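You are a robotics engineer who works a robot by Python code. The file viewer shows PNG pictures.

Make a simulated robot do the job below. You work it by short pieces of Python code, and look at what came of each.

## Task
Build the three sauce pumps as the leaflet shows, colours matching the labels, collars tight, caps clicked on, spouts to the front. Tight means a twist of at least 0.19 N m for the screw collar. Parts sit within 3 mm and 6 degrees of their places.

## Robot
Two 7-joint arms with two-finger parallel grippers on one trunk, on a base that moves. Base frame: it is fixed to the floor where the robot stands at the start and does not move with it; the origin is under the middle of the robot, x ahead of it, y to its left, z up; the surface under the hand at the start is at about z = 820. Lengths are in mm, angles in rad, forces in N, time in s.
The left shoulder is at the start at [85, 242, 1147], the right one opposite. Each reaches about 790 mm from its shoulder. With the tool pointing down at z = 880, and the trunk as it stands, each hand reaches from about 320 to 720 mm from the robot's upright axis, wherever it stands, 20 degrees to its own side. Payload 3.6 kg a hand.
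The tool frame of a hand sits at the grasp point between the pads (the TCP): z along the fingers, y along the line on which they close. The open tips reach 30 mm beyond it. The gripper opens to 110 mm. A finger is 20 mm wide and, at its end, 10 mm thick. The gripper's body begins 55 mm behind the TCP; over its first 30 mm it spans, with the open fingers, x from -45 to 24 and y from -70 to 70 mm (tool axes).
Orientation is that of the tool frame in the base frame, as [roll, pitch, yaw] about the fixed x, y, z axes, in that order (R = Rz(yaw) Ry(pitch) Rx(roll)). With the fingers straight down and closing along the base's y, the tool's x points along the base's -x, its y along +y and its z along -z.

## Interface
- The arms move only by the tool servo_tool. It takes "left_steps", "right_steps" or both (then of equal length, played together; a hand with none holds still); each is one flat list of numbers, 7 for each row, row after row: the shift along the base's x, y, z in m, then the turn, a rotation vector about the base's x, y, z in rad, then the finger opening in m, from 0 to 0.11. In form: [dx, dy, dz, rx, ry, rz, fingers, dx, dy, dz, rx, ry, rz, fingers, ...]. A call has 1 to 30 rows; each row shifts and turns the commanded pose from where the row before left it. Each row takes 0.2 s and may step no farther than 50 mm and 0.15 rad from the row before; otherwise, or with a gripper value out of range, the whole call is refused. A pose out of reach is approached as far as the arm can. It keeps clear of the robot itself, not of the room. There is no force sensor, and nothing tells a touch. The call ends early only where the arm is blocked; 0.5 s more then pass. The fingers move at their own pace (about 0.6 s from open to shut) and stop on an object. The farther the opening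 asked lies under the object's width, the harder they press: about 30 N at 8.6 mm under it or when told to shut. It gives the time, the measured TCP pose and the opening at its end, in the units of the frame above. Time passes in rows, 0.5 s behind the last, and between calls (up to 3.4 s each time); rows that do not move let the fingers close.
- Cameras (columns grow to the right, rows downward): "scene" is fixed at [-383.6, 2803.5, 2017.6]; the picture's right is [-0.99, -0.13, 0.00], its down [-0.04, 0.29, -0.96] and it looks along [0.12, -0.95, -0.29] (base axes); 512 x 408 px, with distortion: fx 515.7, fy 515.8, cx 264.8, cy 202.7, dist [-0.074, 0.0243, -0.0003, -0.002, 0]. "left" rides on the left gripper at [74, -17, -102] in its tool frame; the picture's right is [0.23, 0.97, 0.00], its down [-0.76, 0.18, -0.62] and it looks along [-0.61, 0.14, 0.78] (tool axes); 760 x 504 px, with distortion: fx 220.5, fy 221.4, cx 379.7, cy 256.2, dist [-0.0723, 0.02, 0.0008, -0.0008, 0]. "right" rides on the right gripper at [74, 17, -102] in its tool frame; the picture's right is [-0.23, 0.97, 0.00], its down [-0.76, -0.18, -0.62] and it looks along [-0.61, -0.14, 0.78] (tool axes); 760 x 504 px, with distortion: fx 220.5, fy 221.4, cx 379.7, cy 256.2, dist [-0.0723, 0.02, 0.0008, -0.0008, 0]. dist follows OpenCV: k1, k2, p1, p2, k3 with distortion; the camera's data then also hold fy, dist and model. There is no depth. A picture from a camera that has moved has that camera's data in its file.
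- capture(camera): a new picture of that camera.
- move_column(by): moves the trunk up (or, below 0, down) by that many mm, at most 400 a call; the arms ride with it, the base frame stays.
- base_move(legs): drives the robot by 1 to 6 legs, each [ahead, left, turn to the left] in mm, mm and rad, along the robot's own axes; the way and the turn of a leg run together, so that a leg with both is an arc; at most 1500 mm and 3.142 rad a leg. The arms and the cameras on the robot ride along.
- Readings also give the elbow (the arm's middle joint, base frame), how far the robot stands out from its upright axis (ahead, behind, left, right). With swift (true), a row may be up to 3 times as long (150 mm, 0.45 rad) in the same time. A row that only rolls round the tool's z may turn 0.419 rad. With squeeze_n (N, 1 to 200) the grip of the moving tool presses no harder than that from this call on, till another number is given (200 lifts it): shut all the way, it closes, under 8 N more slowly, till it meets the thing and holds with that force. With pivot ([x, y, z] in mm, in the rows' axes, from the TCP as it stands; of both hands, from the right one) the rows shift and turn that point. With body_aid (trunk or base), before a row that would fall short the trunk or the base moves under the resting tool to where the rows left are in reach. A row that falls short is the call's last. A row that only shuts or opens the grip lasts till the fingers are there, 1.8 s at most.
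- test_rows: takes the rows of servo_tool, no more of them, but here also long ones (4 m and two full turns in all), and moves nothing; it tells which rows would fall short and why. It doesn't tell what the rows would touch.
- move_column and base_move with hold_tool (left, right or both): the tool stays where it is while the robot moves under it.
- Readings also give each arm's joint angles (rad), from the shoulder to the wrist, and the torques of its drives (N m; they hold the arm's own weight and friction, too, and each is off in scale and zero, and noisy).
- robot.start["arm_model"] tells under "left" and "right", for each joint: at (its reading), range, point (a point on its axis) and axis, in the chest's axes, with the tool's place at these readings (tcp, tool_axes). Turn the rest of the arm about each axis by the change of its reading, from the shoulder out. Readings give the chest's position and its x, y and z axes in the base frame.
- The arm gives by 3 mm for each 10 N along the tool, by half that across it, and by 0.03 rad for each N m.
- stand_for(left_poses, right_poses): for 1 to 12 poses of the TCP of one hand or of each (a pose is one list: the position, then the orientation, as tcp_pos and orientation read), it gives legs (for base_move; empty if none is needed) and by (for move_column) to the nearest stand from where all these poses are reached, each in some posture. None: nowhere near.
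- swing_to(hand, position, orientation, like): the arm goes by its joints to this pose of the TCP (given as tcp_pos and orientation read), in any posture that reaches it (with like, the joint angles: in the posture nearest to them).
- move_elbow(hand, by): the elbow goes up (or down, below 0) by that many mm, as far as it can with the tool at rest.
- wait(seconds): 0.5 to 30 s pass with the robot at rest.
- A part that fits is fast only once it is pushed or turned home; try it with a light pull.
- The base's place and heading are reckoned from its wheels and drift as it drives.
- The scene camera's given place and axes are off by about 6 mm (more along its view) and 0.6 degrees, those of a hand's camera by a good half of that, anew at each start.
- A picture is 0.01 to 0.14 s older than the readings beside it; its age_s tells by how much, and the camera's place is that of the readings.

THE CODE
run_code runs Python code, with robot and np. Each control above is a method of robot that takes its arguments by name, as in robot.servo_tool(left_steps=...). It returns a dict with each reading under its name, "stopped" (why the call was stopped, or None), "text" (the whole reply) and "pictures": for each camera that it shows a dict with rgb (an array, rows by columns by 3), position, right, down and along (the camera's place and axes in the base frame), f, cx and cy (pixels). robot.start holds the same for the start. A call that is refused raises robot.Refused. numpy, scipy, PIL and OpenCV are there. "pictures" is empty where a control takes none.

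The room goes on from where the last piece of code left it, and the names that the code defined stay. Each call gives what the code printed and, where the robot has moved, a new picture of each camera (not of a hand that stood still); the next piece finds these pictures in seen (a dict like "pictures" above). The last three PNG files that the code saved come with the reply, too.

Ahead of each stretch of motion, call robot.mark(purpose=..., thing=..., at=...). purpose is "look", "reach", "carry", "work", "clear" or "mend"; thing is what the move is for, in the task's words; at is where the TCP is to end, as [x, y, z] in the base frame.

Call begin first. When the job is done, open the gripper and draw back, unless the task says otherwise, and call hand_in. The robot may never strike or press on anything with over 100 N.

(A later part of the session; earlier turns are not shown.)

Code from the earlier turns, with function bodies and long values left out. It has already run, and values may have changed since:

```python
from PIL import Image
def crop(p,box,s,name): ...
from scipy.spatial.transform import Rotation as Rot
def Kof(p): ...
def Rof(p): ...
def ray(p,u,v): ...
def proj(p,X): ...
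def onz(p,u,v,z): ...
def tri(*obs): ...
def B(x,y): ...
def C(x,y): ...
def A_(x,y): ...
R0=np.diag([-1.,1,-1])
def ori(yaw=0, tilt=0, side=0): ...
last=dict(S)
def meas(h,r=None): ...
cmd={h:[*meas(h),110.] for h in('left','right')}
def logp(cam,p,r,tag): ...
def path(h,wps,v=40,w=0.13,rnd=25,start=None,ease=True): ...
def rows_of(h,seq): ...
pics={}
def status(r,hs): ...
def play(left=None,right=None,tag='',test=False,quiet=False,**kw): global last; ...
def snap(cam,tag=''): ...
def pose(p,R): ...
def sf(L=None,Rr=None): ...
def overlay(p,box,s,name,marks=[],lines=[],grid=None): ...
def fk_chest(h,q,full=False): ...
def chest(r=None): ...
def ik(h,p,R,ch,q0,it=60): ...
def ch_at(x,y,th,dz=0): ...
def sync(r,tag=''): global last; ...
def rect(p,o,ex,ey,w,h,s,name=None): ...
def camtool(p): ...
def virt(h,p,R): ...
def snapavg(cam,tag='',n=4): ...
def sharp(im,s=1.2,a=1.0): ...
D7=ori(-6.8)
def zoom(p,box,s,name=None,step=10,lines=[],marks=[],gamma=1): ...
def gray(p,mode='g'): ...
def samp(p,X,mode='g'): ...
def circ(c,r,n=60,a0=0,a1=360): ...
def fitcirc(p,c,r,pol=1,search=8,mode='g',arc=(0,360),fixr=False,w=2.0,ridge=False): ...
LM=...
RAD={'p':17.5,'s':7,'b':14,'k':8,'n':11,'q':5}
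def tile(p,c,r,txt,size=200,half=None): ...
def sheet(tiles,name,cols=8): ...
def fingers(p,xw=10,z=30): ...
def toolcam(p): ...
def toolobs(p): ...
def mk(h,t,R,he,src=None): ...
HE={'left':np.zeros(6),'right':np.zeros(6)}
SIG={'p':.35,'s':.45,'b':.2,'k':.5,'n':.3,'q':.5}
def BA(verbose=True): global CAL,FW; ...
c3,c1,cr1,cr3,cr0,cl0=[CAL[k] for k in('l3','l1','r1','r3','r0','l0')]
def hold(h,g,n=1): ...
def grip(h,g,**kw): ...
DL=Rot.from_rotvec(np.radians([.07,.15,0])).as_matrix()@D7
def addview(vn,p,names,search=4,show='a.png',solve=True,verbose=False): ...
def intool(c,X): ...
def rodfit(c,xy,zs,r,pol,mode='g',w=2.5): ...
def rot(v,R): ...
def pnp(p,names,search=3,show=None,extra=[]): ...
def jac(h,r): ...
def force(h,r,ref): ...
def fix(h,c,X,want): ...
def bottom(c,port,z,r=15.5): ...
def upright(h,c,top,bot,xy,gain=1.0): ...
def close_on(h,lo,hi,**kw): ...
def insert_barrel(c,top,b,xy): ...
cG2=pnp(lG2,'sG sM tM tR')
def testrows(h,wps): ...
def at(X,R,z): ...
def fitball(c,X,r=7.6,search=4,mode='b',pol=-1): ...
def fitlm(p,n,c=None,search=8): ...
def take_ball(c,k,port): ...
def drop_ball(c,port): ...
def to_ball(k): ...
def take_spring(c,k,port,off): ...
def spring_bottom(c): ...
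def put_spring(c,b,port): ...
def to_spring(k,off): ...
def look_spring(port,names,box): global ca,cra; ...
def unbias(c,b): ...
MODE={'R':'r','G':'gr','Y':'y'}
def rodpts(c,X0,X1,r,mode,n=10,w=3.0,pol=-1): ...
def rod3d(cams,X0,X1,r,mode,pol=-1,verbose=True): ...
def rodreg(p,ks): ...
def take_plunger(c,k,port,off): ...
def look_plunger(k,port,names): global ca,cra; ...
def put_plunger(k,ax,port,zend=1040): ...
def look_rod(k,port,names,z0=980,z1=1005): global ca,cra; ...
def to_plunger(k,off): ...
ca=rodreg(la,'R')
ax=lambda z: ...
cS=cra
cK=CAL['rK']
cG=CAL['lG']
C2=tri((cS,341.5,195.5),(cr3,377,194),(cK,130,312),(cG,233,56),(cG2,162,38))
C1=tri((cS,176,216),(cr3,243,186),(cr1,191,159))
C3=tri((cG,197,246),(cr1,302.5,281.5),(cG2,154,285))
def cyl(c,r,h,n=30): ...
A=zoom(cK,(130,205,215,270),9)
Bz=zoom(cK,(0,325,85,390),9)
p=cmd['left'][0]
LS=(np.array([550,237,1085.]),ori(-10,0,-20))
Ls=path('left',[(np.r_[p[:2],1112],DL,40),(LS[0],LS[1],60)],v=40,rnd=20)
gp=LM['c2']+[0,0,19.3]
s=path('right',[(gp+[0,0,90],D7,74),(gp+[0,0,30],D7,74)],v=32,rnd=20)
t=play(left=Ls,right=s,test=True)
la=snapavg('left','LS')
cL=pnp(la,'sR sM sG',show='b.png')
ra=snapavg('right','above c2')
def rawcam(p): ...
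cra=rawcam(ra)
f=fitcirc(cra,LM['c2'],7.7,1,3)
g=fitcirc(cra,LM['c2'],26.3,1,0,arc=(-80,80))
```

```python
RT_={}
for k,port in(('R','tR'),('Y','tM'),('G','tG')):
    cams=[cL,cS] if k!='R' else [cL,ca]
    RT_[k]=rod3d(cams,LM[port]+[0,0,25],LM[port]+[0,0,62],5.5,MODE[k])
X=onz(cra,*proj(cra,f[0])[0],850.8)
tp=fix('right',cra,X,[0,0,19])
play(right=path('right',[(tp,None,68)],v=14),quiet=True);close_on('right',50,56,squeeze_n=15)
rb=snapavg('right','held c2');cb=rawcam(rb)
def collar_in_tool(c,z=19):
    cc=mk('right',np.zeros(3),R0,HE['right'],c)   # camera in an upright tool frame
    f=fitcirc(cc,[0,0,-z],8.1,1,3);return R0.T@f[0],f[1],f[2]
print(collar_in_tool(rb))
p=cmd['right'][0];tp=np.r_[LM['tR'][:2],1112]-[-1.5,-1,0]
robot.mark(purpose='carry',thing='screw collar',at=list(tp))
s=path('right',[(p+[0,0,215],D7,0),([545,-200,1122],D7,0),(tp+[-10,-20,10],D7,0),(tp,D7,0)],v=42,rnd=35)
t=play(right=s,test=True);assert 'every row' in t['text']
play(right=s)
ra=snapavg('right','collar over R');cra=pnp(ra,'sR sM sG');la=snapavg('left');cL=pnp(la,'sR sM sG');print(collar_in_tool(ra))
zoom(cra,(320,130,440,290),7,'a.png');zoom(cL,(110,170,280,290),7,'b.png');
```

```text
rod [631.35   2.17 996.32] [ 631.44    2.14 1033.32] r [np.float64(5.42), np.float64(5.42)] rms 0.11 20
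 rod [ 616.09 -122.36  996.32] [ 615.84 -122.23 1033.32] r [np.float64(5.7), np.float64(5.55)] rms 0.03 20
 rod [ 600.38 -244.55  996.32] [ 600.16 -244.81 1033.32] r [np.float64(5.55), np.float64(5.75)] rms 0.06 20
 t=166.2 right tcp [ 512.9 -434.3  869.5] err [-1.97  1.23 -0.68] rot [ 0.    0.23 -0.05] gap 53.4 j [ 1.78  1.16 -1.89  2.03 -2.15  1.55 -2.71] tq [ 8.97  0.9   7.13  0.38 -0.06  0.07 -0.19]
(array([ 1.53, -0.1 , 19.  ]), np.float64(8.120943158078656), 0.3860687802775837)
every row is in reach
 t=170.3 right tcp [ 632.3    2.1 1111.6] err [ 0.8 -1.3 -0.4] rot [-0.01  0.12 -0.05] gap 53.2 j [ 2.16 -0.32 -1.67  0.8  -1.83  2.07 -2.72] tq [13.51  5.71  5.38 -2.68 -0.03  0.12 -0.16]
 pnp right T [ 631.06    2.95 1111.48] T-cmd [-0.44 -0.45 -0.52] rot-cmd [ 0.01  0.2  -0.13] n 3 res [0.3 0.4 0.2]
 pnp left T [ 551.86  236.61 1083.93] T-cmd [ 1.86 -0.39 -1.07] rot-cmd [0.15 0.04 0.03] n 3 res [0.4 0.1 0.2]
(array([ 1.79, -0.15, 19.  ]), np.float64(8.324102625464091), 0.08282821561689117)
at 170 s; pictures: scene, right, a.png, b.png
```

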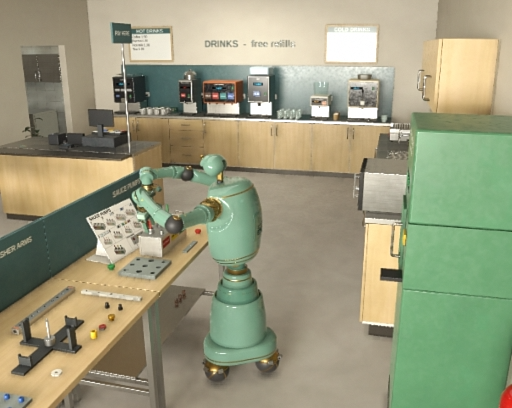

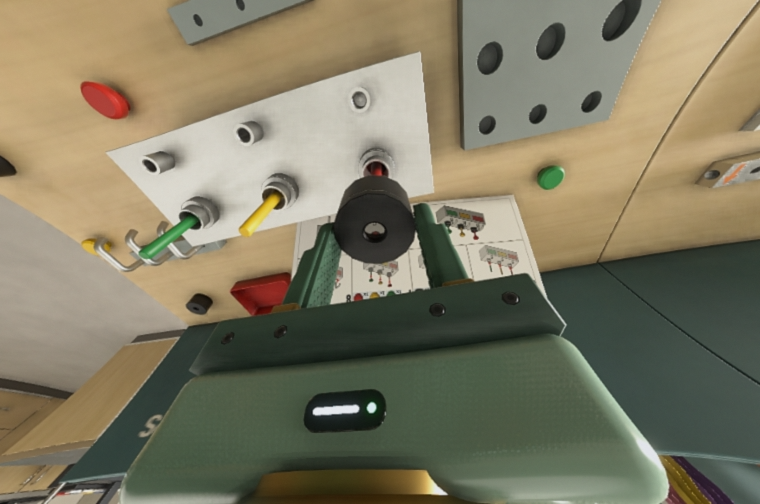

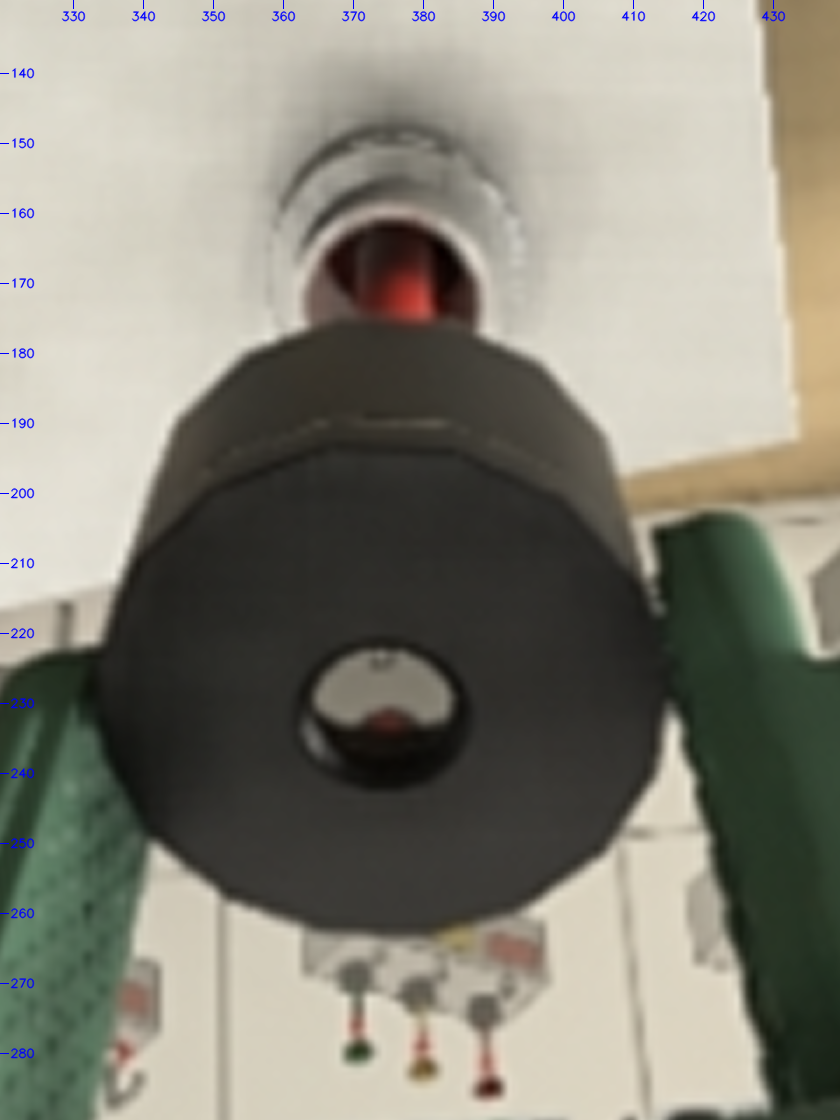

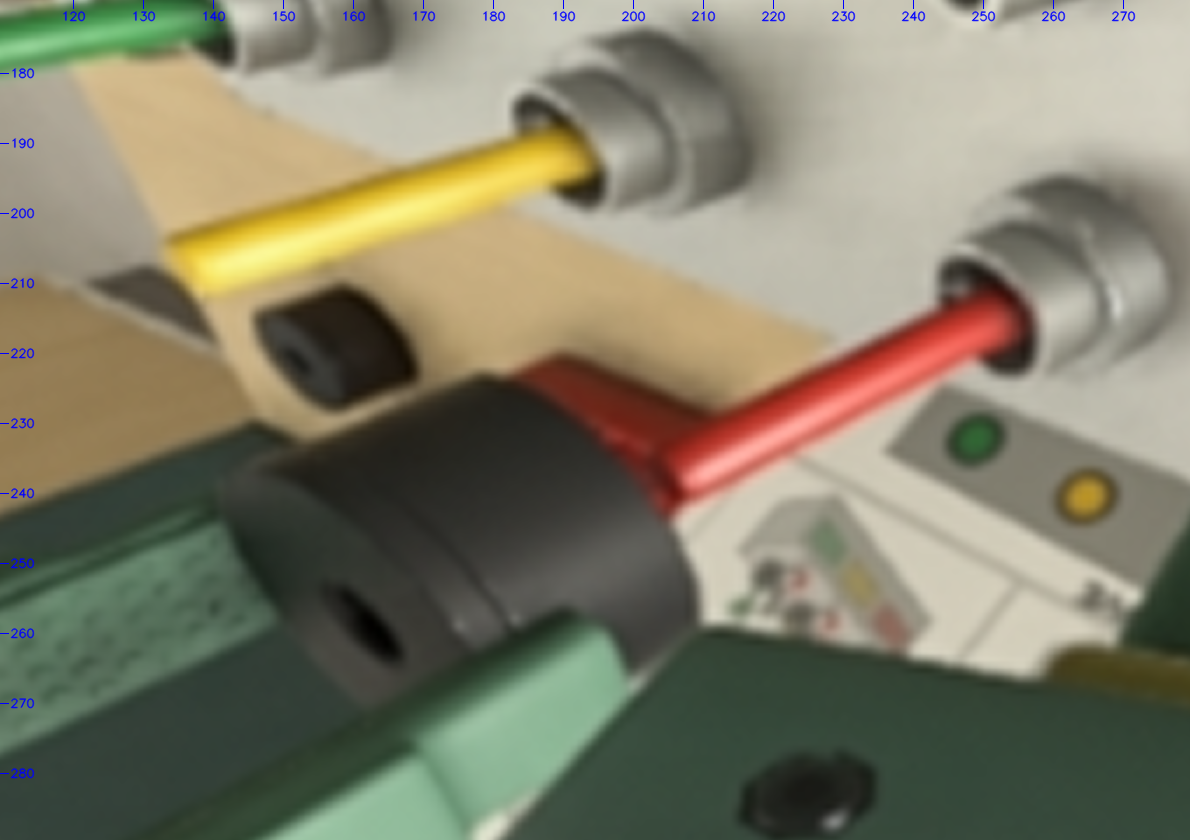

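```python
h0=cra['T']+cra['RT']@[1.8,-.15,19]
fl=fitcirc(cL,h0,8.1,1,3);print(fl)
H=tri((cra,*proj(cra,h0)[0]),(cL,161.2,259));print(H,intool(cra,H[0]))
for z in(17,18,19,20):
    cc=mk('right',np.zeros(3),R0,HE['right'],ra)
    a=fitcirc(cc,[-1.8,0,-z],8.1,1,3);b_=fitcirc(cc,a[0],26.7,1,0,arc=(-60,60),fixr=True);c_=fitcirc(cc,a[0]-[0,0,30.5],26.7,1,2,arc=(125,235),fixr=True);d_=fitcirc(cc,a[0],26.5,1,0,arc=(110,250),fixr=True,ridge=False)
    print(z,a,b_,c_)
X0,X1=rod3d([cL],LM['tR']+[1,0,15],LM['tR']+[1,0,55],5.5,'r')
print(tri((cL,204,237.5),(ca,376.7,250.8)))
L=cyl(H[0],26.7,30.5,40)+[circ(H[0],8.1,16),circ(np.r_[RT_['R'][1][:2],1042.5],5.5,12)]
A=zoom(cra,(320,160,430,275),7,lines=L);Bz=zoom(cL,(130,200,240,315),7,lines=L);Image.fromarray(np.hstack([A,Bz])).save('a.png')
```

```text
(array([ 628.59,    2.74, 1092.49]), np.float64(7.13021058409092), 0.5222311371781663)
(array([ 628.91,    3.09, 1092.83]), [0.1, 0.1]) [ 2.09 -0.12 18.66]
17 (array([ -3.02,   0.21, -17.  ]), np.float64(8.178920036936644), 0.31429114086887794) (array([ -3.49,   0.13, -17.  ]), 26.7, 0.2155842722204609) (array([ -2.42,   0.37, -47.5 ]), 26.7, 0.20300694610747594)
18 (array([ -2.4 ,   0.02, -18.  ]), np.float64(8.254986597609346), 0.0782712896378841) (array([ -2.62,  -0.01, -18.  ]), 26.7, 0.20157457472626436) (array([ -2.12,   0.23, -48.5 ]), 26.7, 0.18704749367766754)
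19 (array([ -1.79,  -0.13, -19.  ]), np.float64(8.30654822644901), 0.3218075884433878) (array([ -1.73,  -0.22, -19.  ]), 26.7, 0.1748921533148229) (array([ -1.83,   0.1 , -49.5 ]), 26.7, 0.1746213665285396)
20 (array([ -1.17,  -0.31, -20.  ]), np.float64(8.387079425344737), 0.3279968274230439) (array([ -0.87,  -0.37, -20.  ]), 26.7, 0.17170742355837448) (array([ -1.54,  -0.04, -50.5 ]), 26.7, 0.17250663196172739)
 rod [631.06   2.59 986.32] [ 630.8     2.84 1026.32] r [np.float64(5.4)] rms 0.04 10
(array([ 629.72,    1.76, 1043.66]), [0.1, 0.1])
at 170 s; pictures: a.png
```

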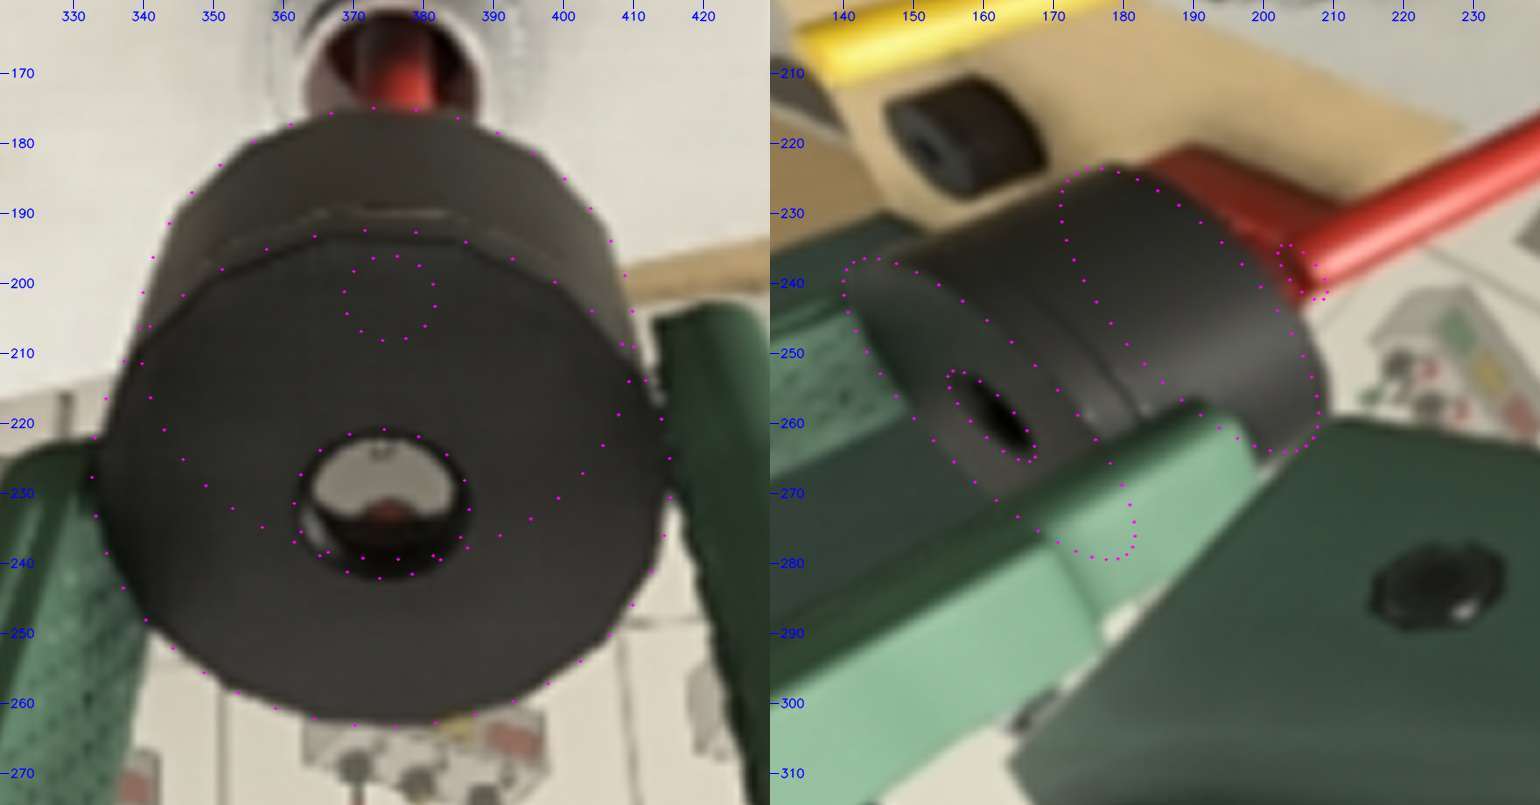

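```python
def thread_collar(c,ct,tip,port):
    ref=last;p,R,_=cmd['right'];oz=c['T'][2]-p[2];hole=c['T']+c['RT']@ct
    R2=rot(-np.degrees(Rot.from_matrix(c['RT']@R.T).as_rotvec())*[1,1,0],R)
    q=p[:2]+(np.array(tip)[:2]-hole[:2]);zc=lambda ztop:ztop+ct[2]-oz
    s=path('right',[(np.r_[q,zc(1072)],R2,0),(np.r_[q,zc(1054)],R2,0)],v=14,rnd=5)+[(np.r_[q,zc(z)],R2,0) for z in(1050,1045,1039)]
    r=play(right=s);F=force('right',r,ref);print('F',F)
    rb=snapavg('right','threaded');cb=rawcam(rb);red=samp(cb,cb['T']+cb['RT']@(np.array(ct)-[0,0,3])+np.zeros((1,3)),MODE[KP[port]])[0];print('rod colour in hole',red)
    zoom(rb,(330,180,420,280),6,'b.png')
    assert r['right_tcp_pos'][2]-cmd['right'][0][2]-oz<3.5 and F[2]>-6
    return oz,p[:2]+(LM[port][:2]-hole[:2]),R2
KP={'pR':'R','pM':'Y','pG':'G'}
ct=np.array([1.85,-.1,18.9])
oz,q,R2=thread_collar(cra,ct,[630.0,2.2],'pR')
```

```text
t=172.0 right tcp [ 633.7    2.9 1059.2] err [1.35 0.38 0.78] rot [-0.04  0.09 -0.05] gap 53.2 j [ 2.05 -0.28 -1.68  0.91 -1.86  1.95 -2.59] tq [14.7   4.36  5.64 -1.94 -0.05  0.02 -0.12]
F [-2.47  1.64  0.99 -0.27 -0.56 -0.03]
rod colour in hole 63.20243527079932
at 172 s; pictures: scene, right, b.png
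```

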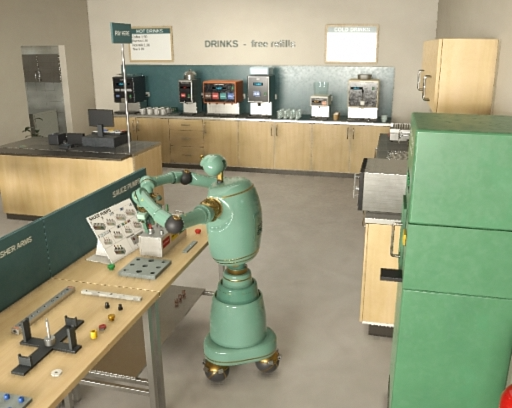

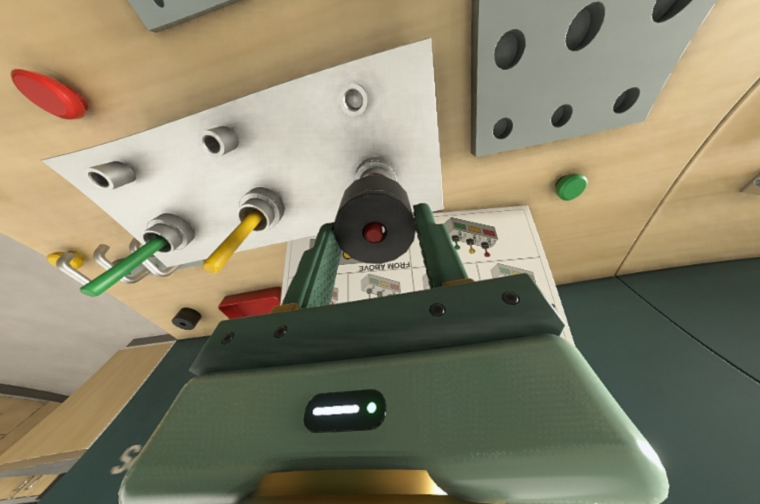

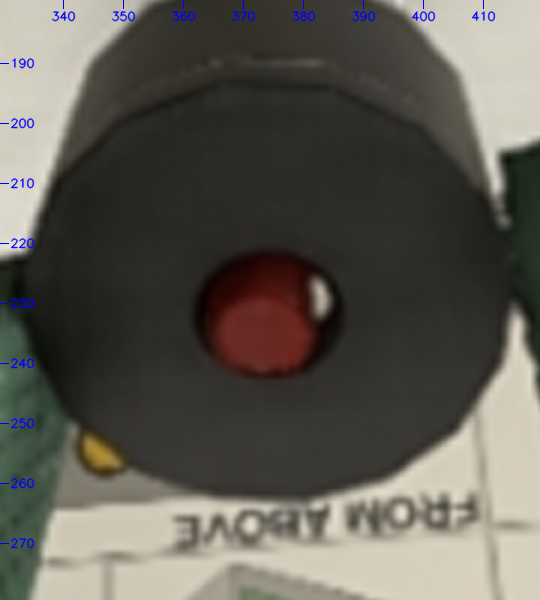

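```python
cra=pnp(pics['right'],'sR sM sG');hole=cra['T']+cra['RT']@ct;p,R,_=cmd['right'];oz=cra['T'][2]-p[2];print(hole)
q=p[:2]+(LM['pR'][:2]-hole[:2])
play(right=path('right',[(np.r_[q,990+ct[2]-oz],R,0)],v=18))
ra=snapavg('right','collar near R');cra=pnp(ra,'sR sM',show='c.png');la=snapavg('left');cL=pnp(la,'sR sM sG');hole=cra['T']+cra['RT']@ct;print(hole,LM['pR'],collar_in_tool(ra))
L=cyl(hole,26.7,30.5,40)
A=zoom(cra,(320,160,430,295),6,lines=L);Bz=zoom(cL,(190,160,300,295),6,lines=L);Image.fromarray(np.hstack([A,Bz])).save('a.png')
```

```text
pnp right T [ 632.7     2.71 1058.64] T-cmd [0.35 0.18 0.22] rot-cmd [-0.03  0.09 -0.1 ] n 3 res [0.6 0.2 0.5]
[ 630.89    2.82 1039.74]
 t=173.3 right tcp [ 630.4    3.7 1008.4] err [-1.48  1.29 -0.28] rot [-0.04  0.09 -0.05] gap 53.2 j [ 1.95 -0.26 -1.68  0.99 -1.93  1.87 -2.5 ] tq [14.09  3.87  6.19 -1.89  0.08  0.13 -0.17]
 pnp right T [ 630.24    3.06 1008.02] T-cmd [-1.64  0.65 -0.66] rot-cmd [-0.04  0.09 -0.04] n 2 res [0.3 0.4]
 pnp left T [ 551.3   236.97 1083.79] T-cmd [ 1.3  -0.03 -1.21] rot-cmd [0.09 0.04 0.02] n 3 res [0.3 0.4 0.3]
[628.42   3.17 989.12] [630.42   2.7  952.  ] (array([ 1.48, -0.11, 19.  ]), np.float64(8.2359492796178), 0.32001057135548555)
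at 173 s; pictures: scene, right, c.png, a.png
```

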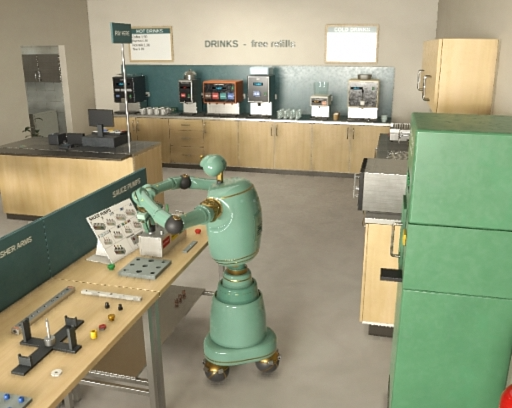

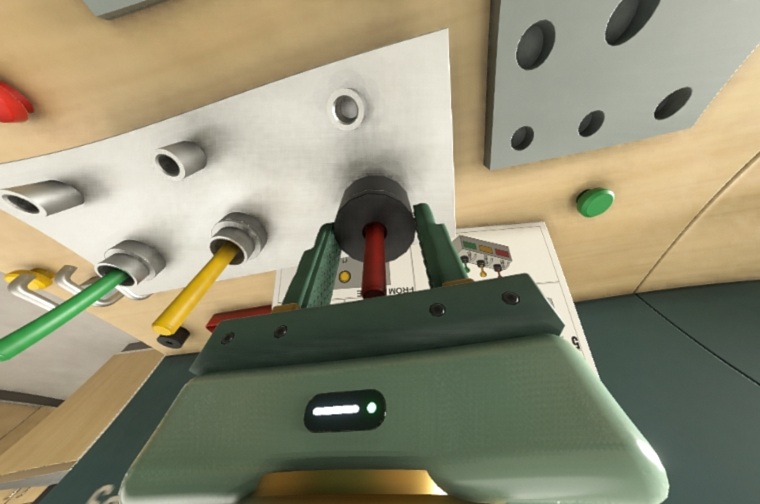

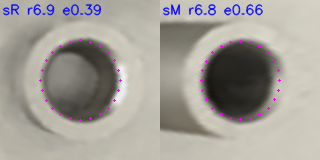

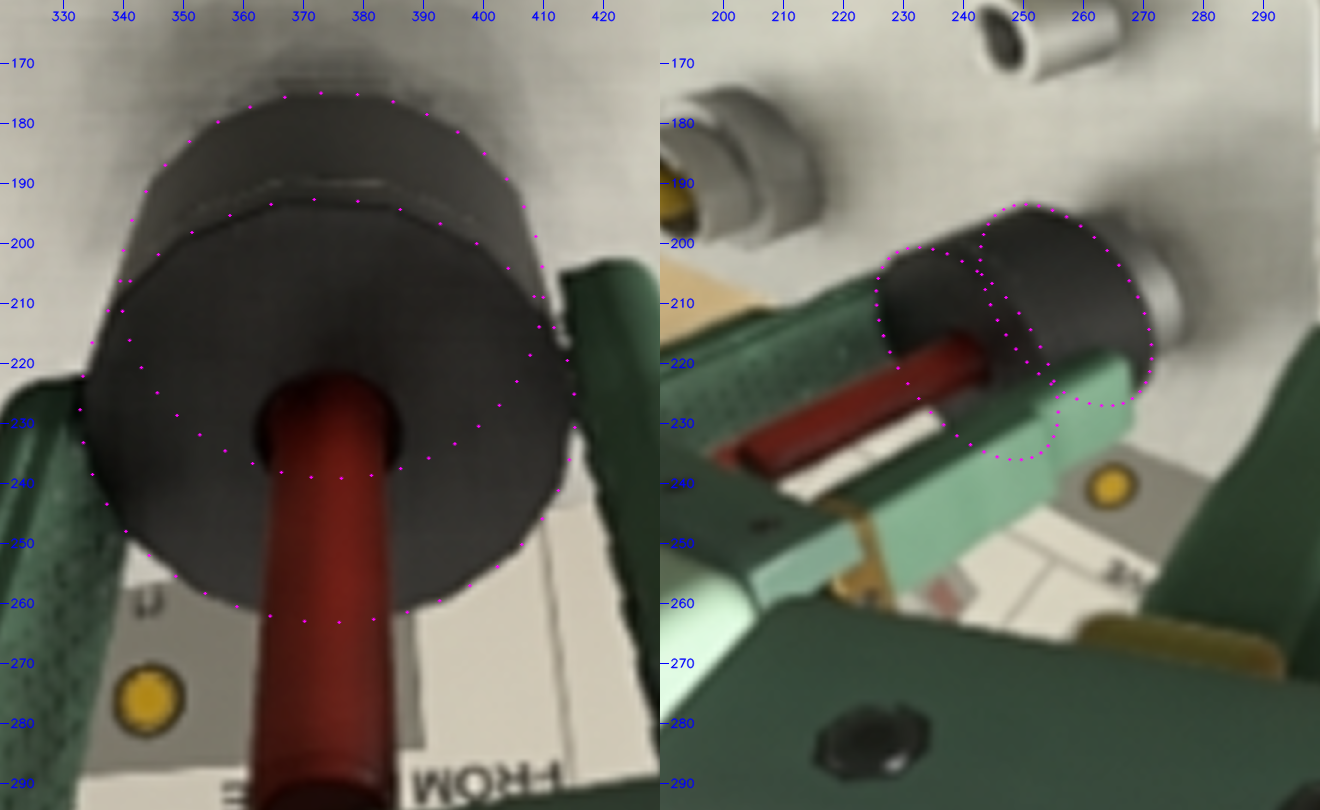

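```python
ref=last;p,R,_=cmd['right'];oz=cra['T'][2]-p[2];q=p[:2]+[1.8,-.4]
def ztop(r): return r['right_tcp_pos'][2]-ct[2]
r=play(right=[(np.r_[q,z+ct[2]-oz],R,0) for z in(988.5,987,984,981,978)]);print(ztop(r),force('right',r,ref))
ra=snapavg('right');cra=pnp(ra,'sR sM');hole=cra['T']+cra['RT']@ct;print(hole,collar_in_tool(ra))
la=snapavg('left');cL=pnp(la,'sR sM sG');L=cyl(hole,26.7,30.5,40)
zoom(cL,(190,170,300,270),8,'a.png',lines=L);
```

```text
t=174.5 right tcp [ 631.9    1.8 1003.1] err [-1.78 -0.21  5.54] rot [ 0.04  0.19 -0.17] gap 53.7 j [ 1.94 -0.26 -1.69  0.98 -1.93  1.86 -2.51] tq [ 8.34  3.1   2.46 -0.91 -0.54 -0.29 -0.17]
984.2 [  0.36  -0.03 -14.91  -0.08  -0.55   0.  ]
 pnp right T [ 632.16    1.92 1003.36] T-cmd [-1.52 -0.09  5.8 ] rot-cmd [ 0.04  0.16 -0.18] n 2 res [0.3 0.3]
[630.32   2.05 984.46] (array([ 1.73, -0.09, 19.  ]), np.float64(8.233595053799307), 0.27935998670148215)
 pnp left T [ 549.97  236.94 1084.79] T-cmd [-0.03 -0.06 -0.21] rot-cmd [ 0.16 -0.03  0.04] n 3 res [0.4 0.1 0.1]
at 174 s; pictures: scene, right, a.png
```

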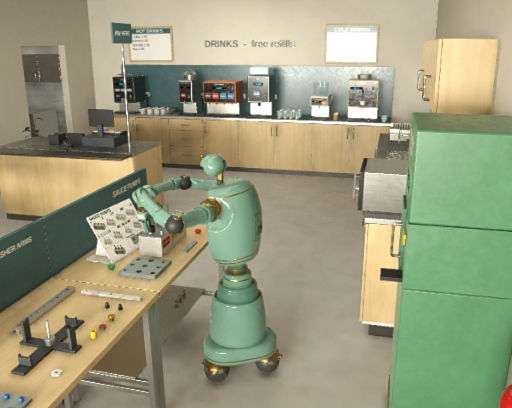

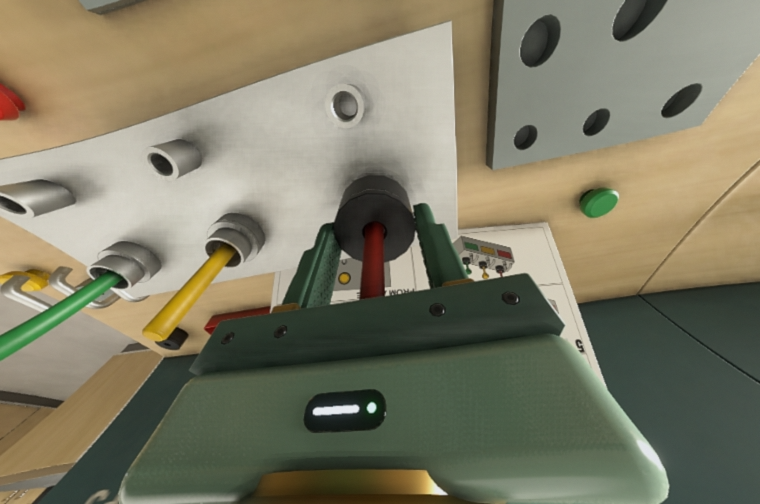

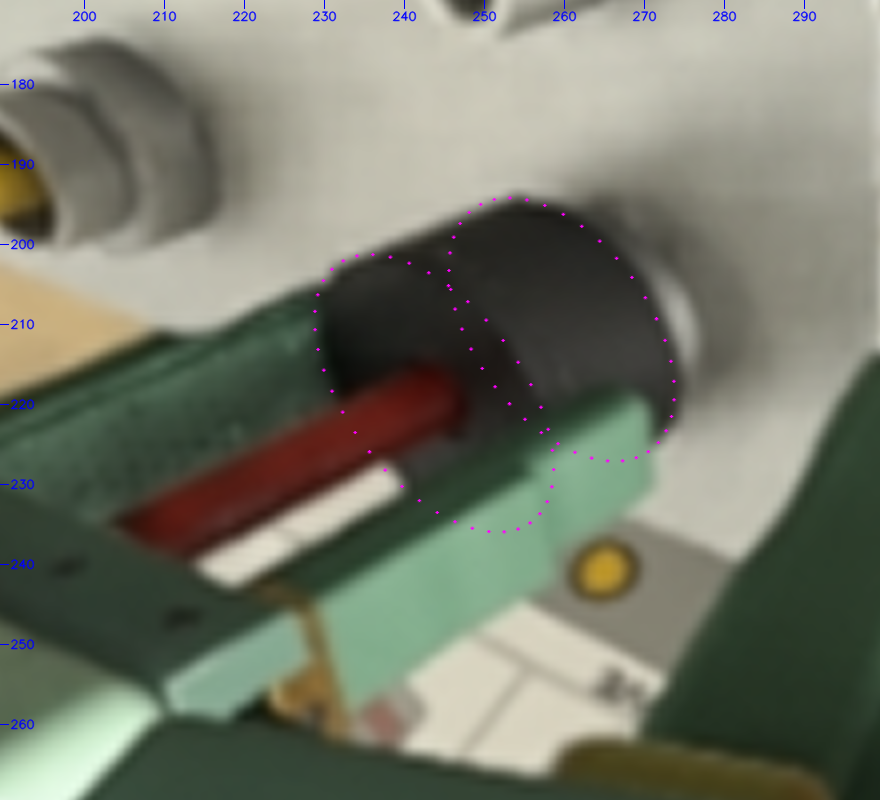

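```python
def screw(deg,dz,ctl,step=8.3,grip=0):
    p,R,_=cmd['right'];hub=p+R@np.array([ctl[0],ctl[1],0]);n=int(np.ceil(abs(deg)/step));s=[]
    for i in range(1,n+1):
        Ri=rot([0,0,-deg*i/n],R);s.append((hub-Ri@np.array([ctl[0],ctl[1],0])+[0,0,dz*i/n],Ri,grip))
    return s
def collar_state(tag=''):
    global cL
    ra=snapavg('right',tag);c=rawcam(ra);r=last
    print(f"  top z {c['T'][2]-ct[2]:.1f} cmd-top {cmd['right'][0][2]+oz-ct[2]:.1f} j7 {r['right_joint angles'][6]:.2f} tq7 {r['right_joint torques'][6]:.2f} F",force('right',r,ref),'gap',r['right_finger_gap'])
    return ra
robot.mark(purpose='work',thing='screw collar',at=[632,2,1000])
p,R,_=cmd['right']
s=[(p+[0,.2,2.5],R,0)];cmd0=cmd['right'];cmd['right']=list(s[0]);s+=screw(90,-1,ct);cmd['right']=cmd0
t=play(right=s,test=True);assert 'every row' in t['text']
play(right=s);ra=collar_state('screw90');zoom(ra,(320,160,430,295),6,'a.png');
```

```text
every row is in reach
 t=177.2 right tcp [ 629.7    0.  1002.9] err [-2.01 -0.48  3.84] rot [0.18 0.32 0.22] gap 53.4 j [ 1.87 -0.25 -1.58  1.   -2.09  1.96 -0.97] tq [11.69  2.85  4.72 -0.78 -0.58 -0.58 -0.12]
  top z 983.8 cmd-top 979.5 j7 -0.97 tq7 -0.12 F [-2.29  0.83 -7.31  0.11 -1.24 -0.04] gap 53.4
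at 177 s; pictures: scene, right, a.png
```

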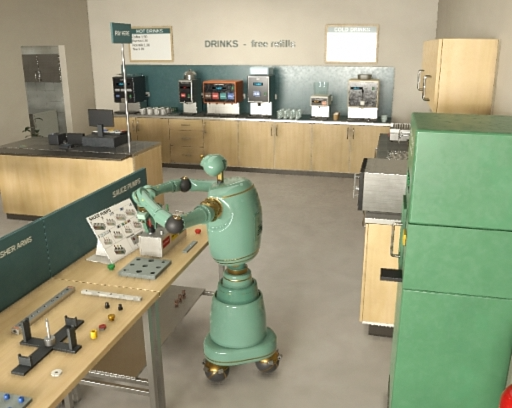

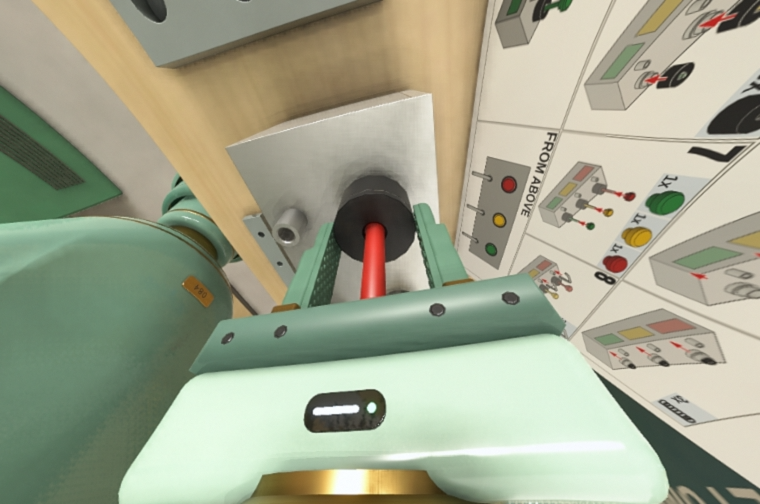

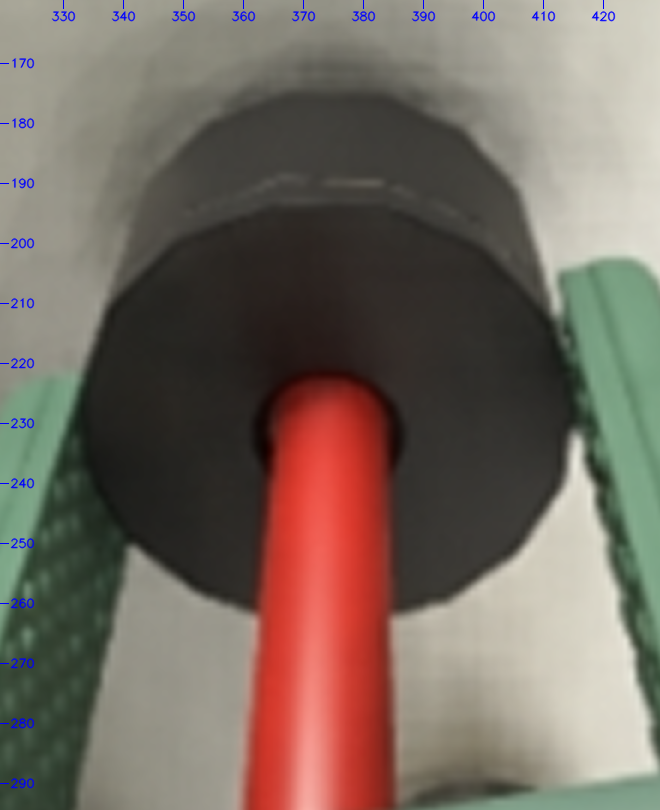

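```python
cL0=cL
cra=pnp(ra,'sR');print(cra['T']+cra['RT']@ct)
la=snapavg('left');cL=pnp(la,'sR sM sG');L=cyl(hole,26.7,30.5,40)
A=zoom(cL0,(215,175,295,255),9,lines=L);Bz=zoom(cL,(215,175,295,255),9,lines=L);Image.fromarray(np.hstack([A,Bz])).save('a.png')
zoom(ra,(560,0,760,130),6,'b.png');
```

```text
pnp right T [ 630.48   -0.15 1002.65] T-cmd [-1.23 -0.63  3.59] rot-cmd [0.14 0.31 0.2 ] n 1 res [0.3]
[630.49   1.68 983.74]
 pnp left T [ 550.27  236.63 1084.84] T-cmd [ 0.27 -0.37 -0.16] rot-cmd [ 0.19 -0.03  0.04] n 3 res [0.5 0.2 0.1]
at 177 s; pictures: a.png, b.png
```

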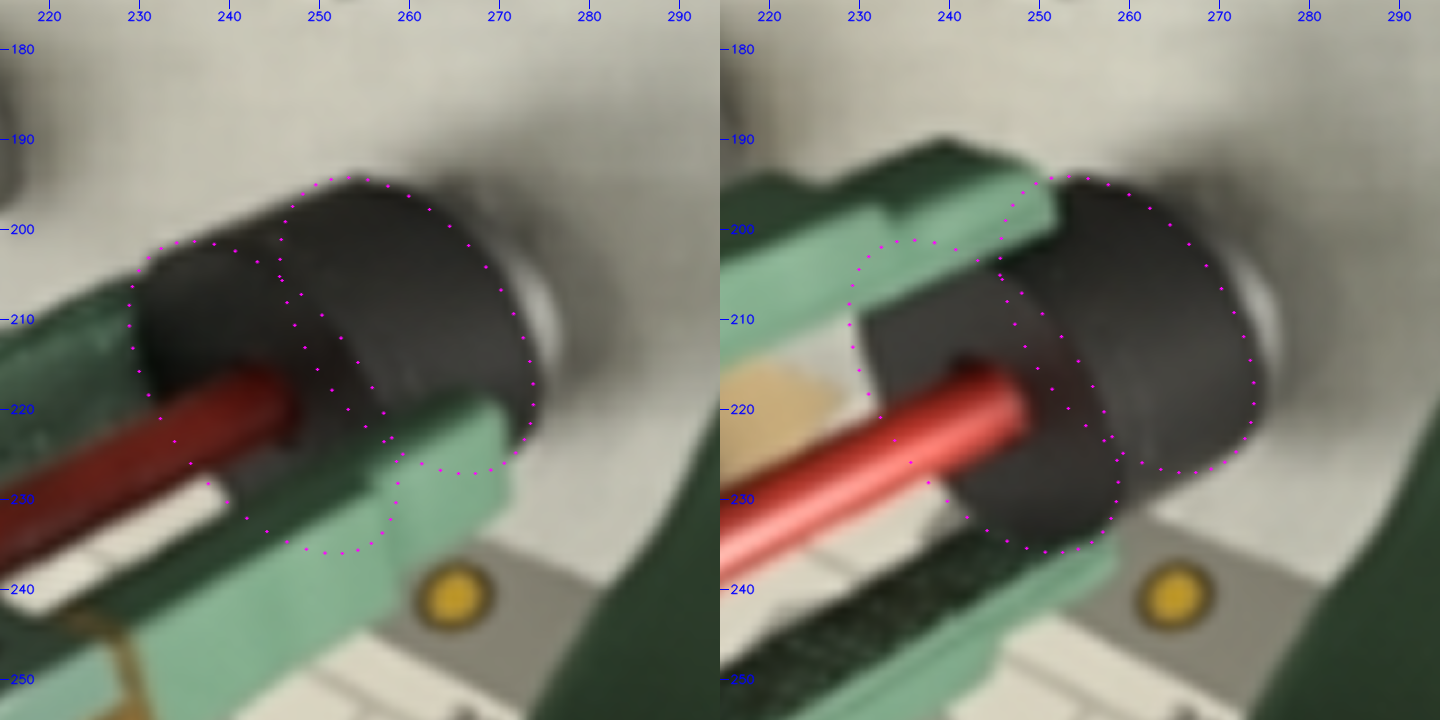

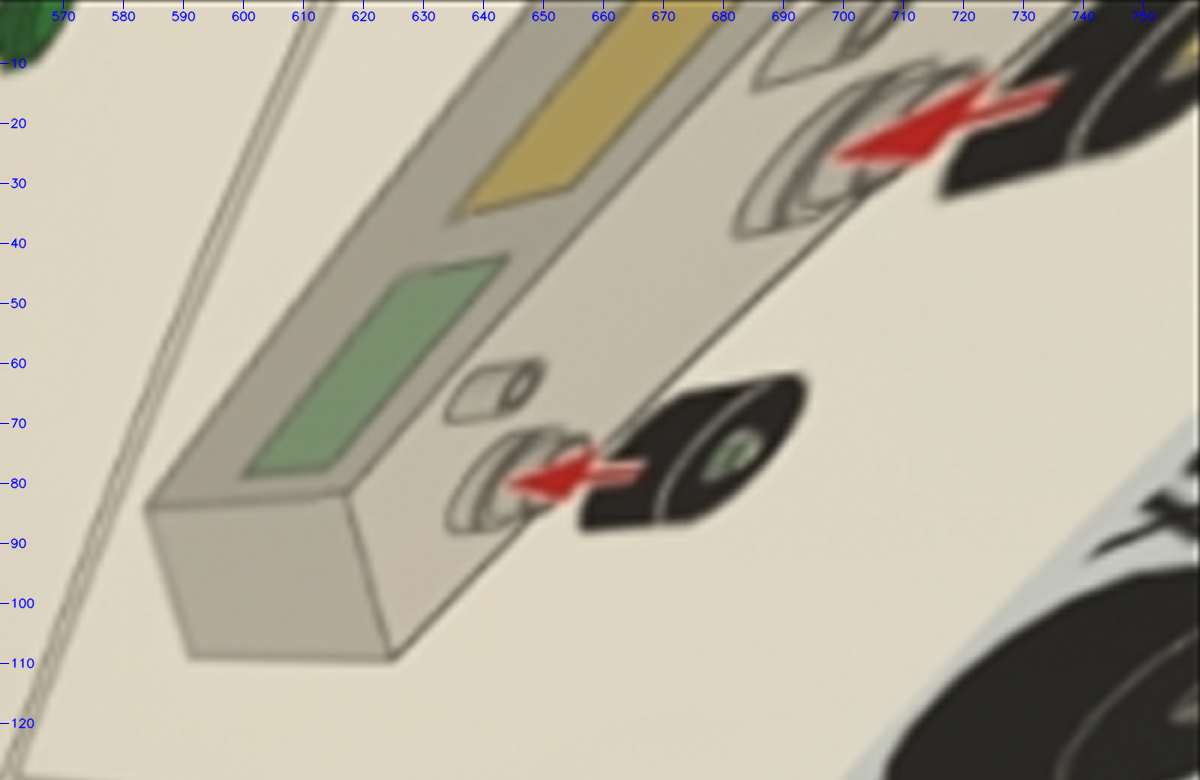

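```python
s=screw(220,-1.2,ct)
t=play(right=s,test=True)
assert 'every row' in t['text']
play(right=s[:14]);ra=collar_state('screw200')
if last['right_joint torques'][6]<0.15:
    play(right=s[14:]);ra=collar_state('screw310')
cra=pnp(ra,'sR');print(cra['T']+cra['RT']@ct)
la=snapavg('left');cL=pnp(la,'sR sM sG');L=cyl(hole,26.7,30.5,40)
A=zoom(ra,(320,160,430,270),6);Bz=zoom(cL,(215,175,295,255),8.25,lines=L);Image.fromarray(np.hstack([A,Bz])).save('a.png')
```

```text
every row is in reach
 t=180.3 right tcp [ 627.9    3.1 1001.4] err [-2.29 -0.09  2.96] rot [0.23 0.17 0.22] gap 53.4 j [ 1.75 -0.26 -1.4   0.99 -2.38  2.12  0.94] tq [12.44  2.16  5.17 -0.4  -0.79 -0.92 -0.1 ]
  top z 982.6 cmd-top 978.9 j7 0.94 tq7 -0.10 F [-3.26  2.37 -5.84  0.09 -1.75 -0.08] gap 53.4
 t=183.2 right tcp [ 631.6    4.1 1000.4] err [-1.51  0.43  2.54] rot [-0.04  0.15  0.21] gap 53.4 j [ 1.72 -0.27 -1.34  0.99 -2.5   2.18  2.74] tq [12.78  1.99  4.76 -0.19 -0.73 -0.33 -0.16]
  top z 981.4 cmd-top 978.3 j7 2.74 tq7 -0.16 F [-5.57  0.69 -4.48 -0.4  -1.75 -0.01] gap 53.4
 pnp right T [ 631.62    3.03 1000.04] T-cmd [-1.49 -0.64  2.18] rot-cmd [-0.01  0.12  0.23] n 1 res [0.4]
[630.35   1.73 981.13]
 pnp left T [ 550.94  236.34 1083.72] T-cmd [ 0.94 -0.66 -1.28] rot-cmd [ 0.09 -0.04 -0.03] n 3 res [0.4 0.2 0.3]
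at 183 s; pictures: scene, right, a.png
```

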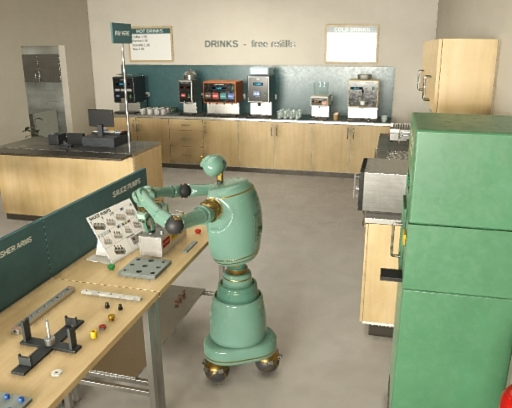

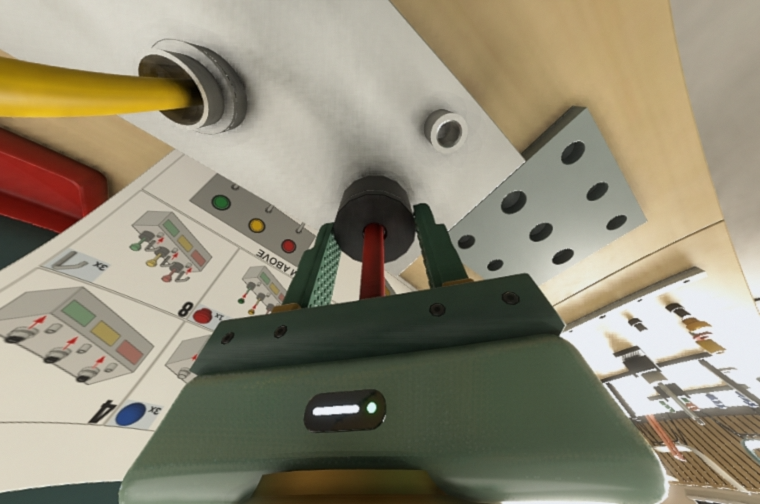

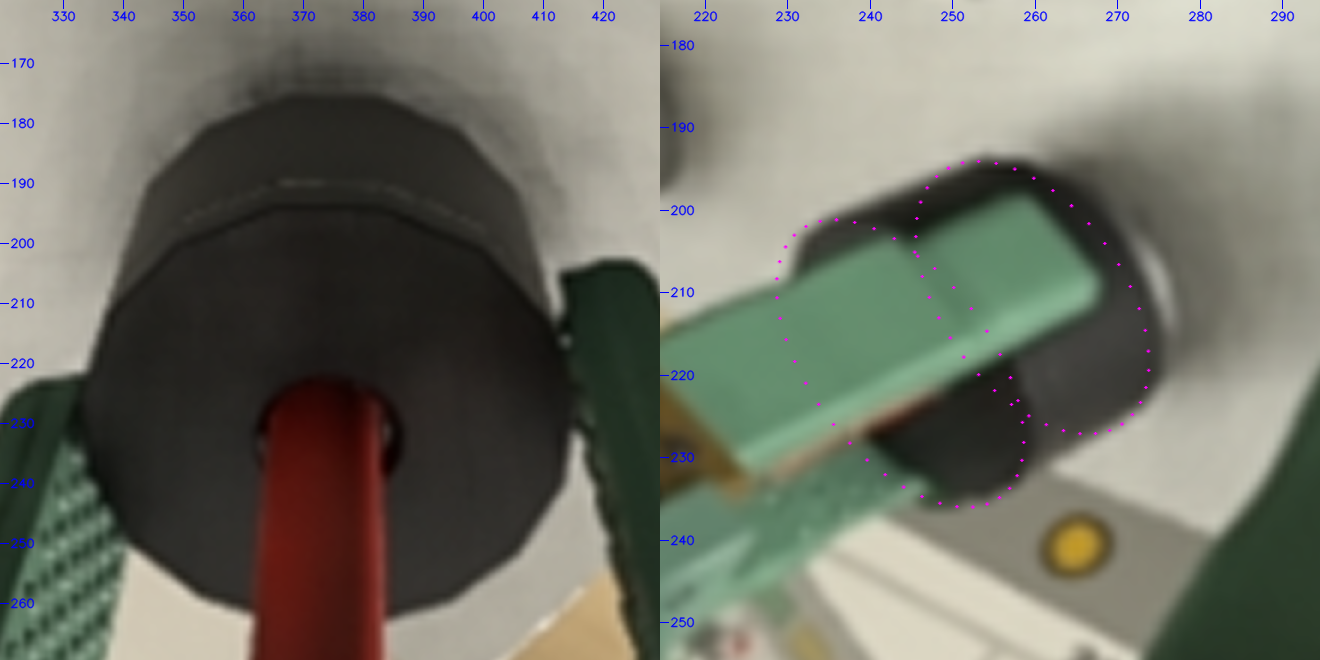

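```python
def rolls(deg,g,step=23.5,start=None):
    p,R,_=start or cmd['right'];n=int(np.ceil(abs(deg)/step));ax_=R[:,2]
    return [(p.copy(),Rot.from_rotvec(ax_*np.radians(deg)*i/n).as_matrix()@R,g) for i in range(1,n+1)]
def regrip(c,port,back,ztop,force_n):
    p,R,_=cmd['right'];q=p[:2]+(np.array(port)[:2]-c['T'][:2]);z=ztop+19-oz
    play(right=[(np.r_[p[:2],z],R,0),(np.r_[p[:2],z],R,66)],quiet=True);assert last['right_finger_gap']>62
    s=[(np.r_[q,z],R,66)];s+=rolls(-back,66,start=s[0])
    play(right=s);close_on('right',50,56,squeeze_n=force_n)
regrip(cra,[630.35,2.1],315,981.1,12)
ra=snapavg('right');cra=pnp(ra,'sR sM');ct2=collar_in_tool(ra);print(ct2,cra['T']+cra['RT']@ct2[0])
zoom(ra,(320,160,430,270),6,'a.png');
```

```text
t=187.6 right tcp [ 631.5    3.3 1000.8] err [-0.34  0.56  0.04] rot [ 0.11 -0.17  0.22] gap 66.5 j [ 2.   -0.26 -1.78  1.   -1.78  1.77 -2.56] tq [14.61  4.17  6.28 -2.32 -0.08  0.08 -0.11]
 t=188.5 right tcp [ 631.     1.5 1000.5] err [-0.84 -1.24 -0.26] rot [ 0.11 -0.05  0.22] gap 52.8 j [ 1.99 -0.26 -1.78  1.   -1.78  1.77 -2.56] tq [14.33  4.32  6.49 -2.52 -0.13 -0.12 -0.2 ]
 pnp right T [ 631.35    2.22 1000.4 ] T-cmd [-0.49 -0.52 -0.36] rot-cmd [ 0.06 -0.15  0.22] n 2 res [0.4 0.4]
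(array([ 0.52, -0.19, 19.  ]), np.float64(8.257747826934956), 0.5738659804058333) [630.92   2.12 981.39]
at 189 s; pictures: scene, right, a.png
```

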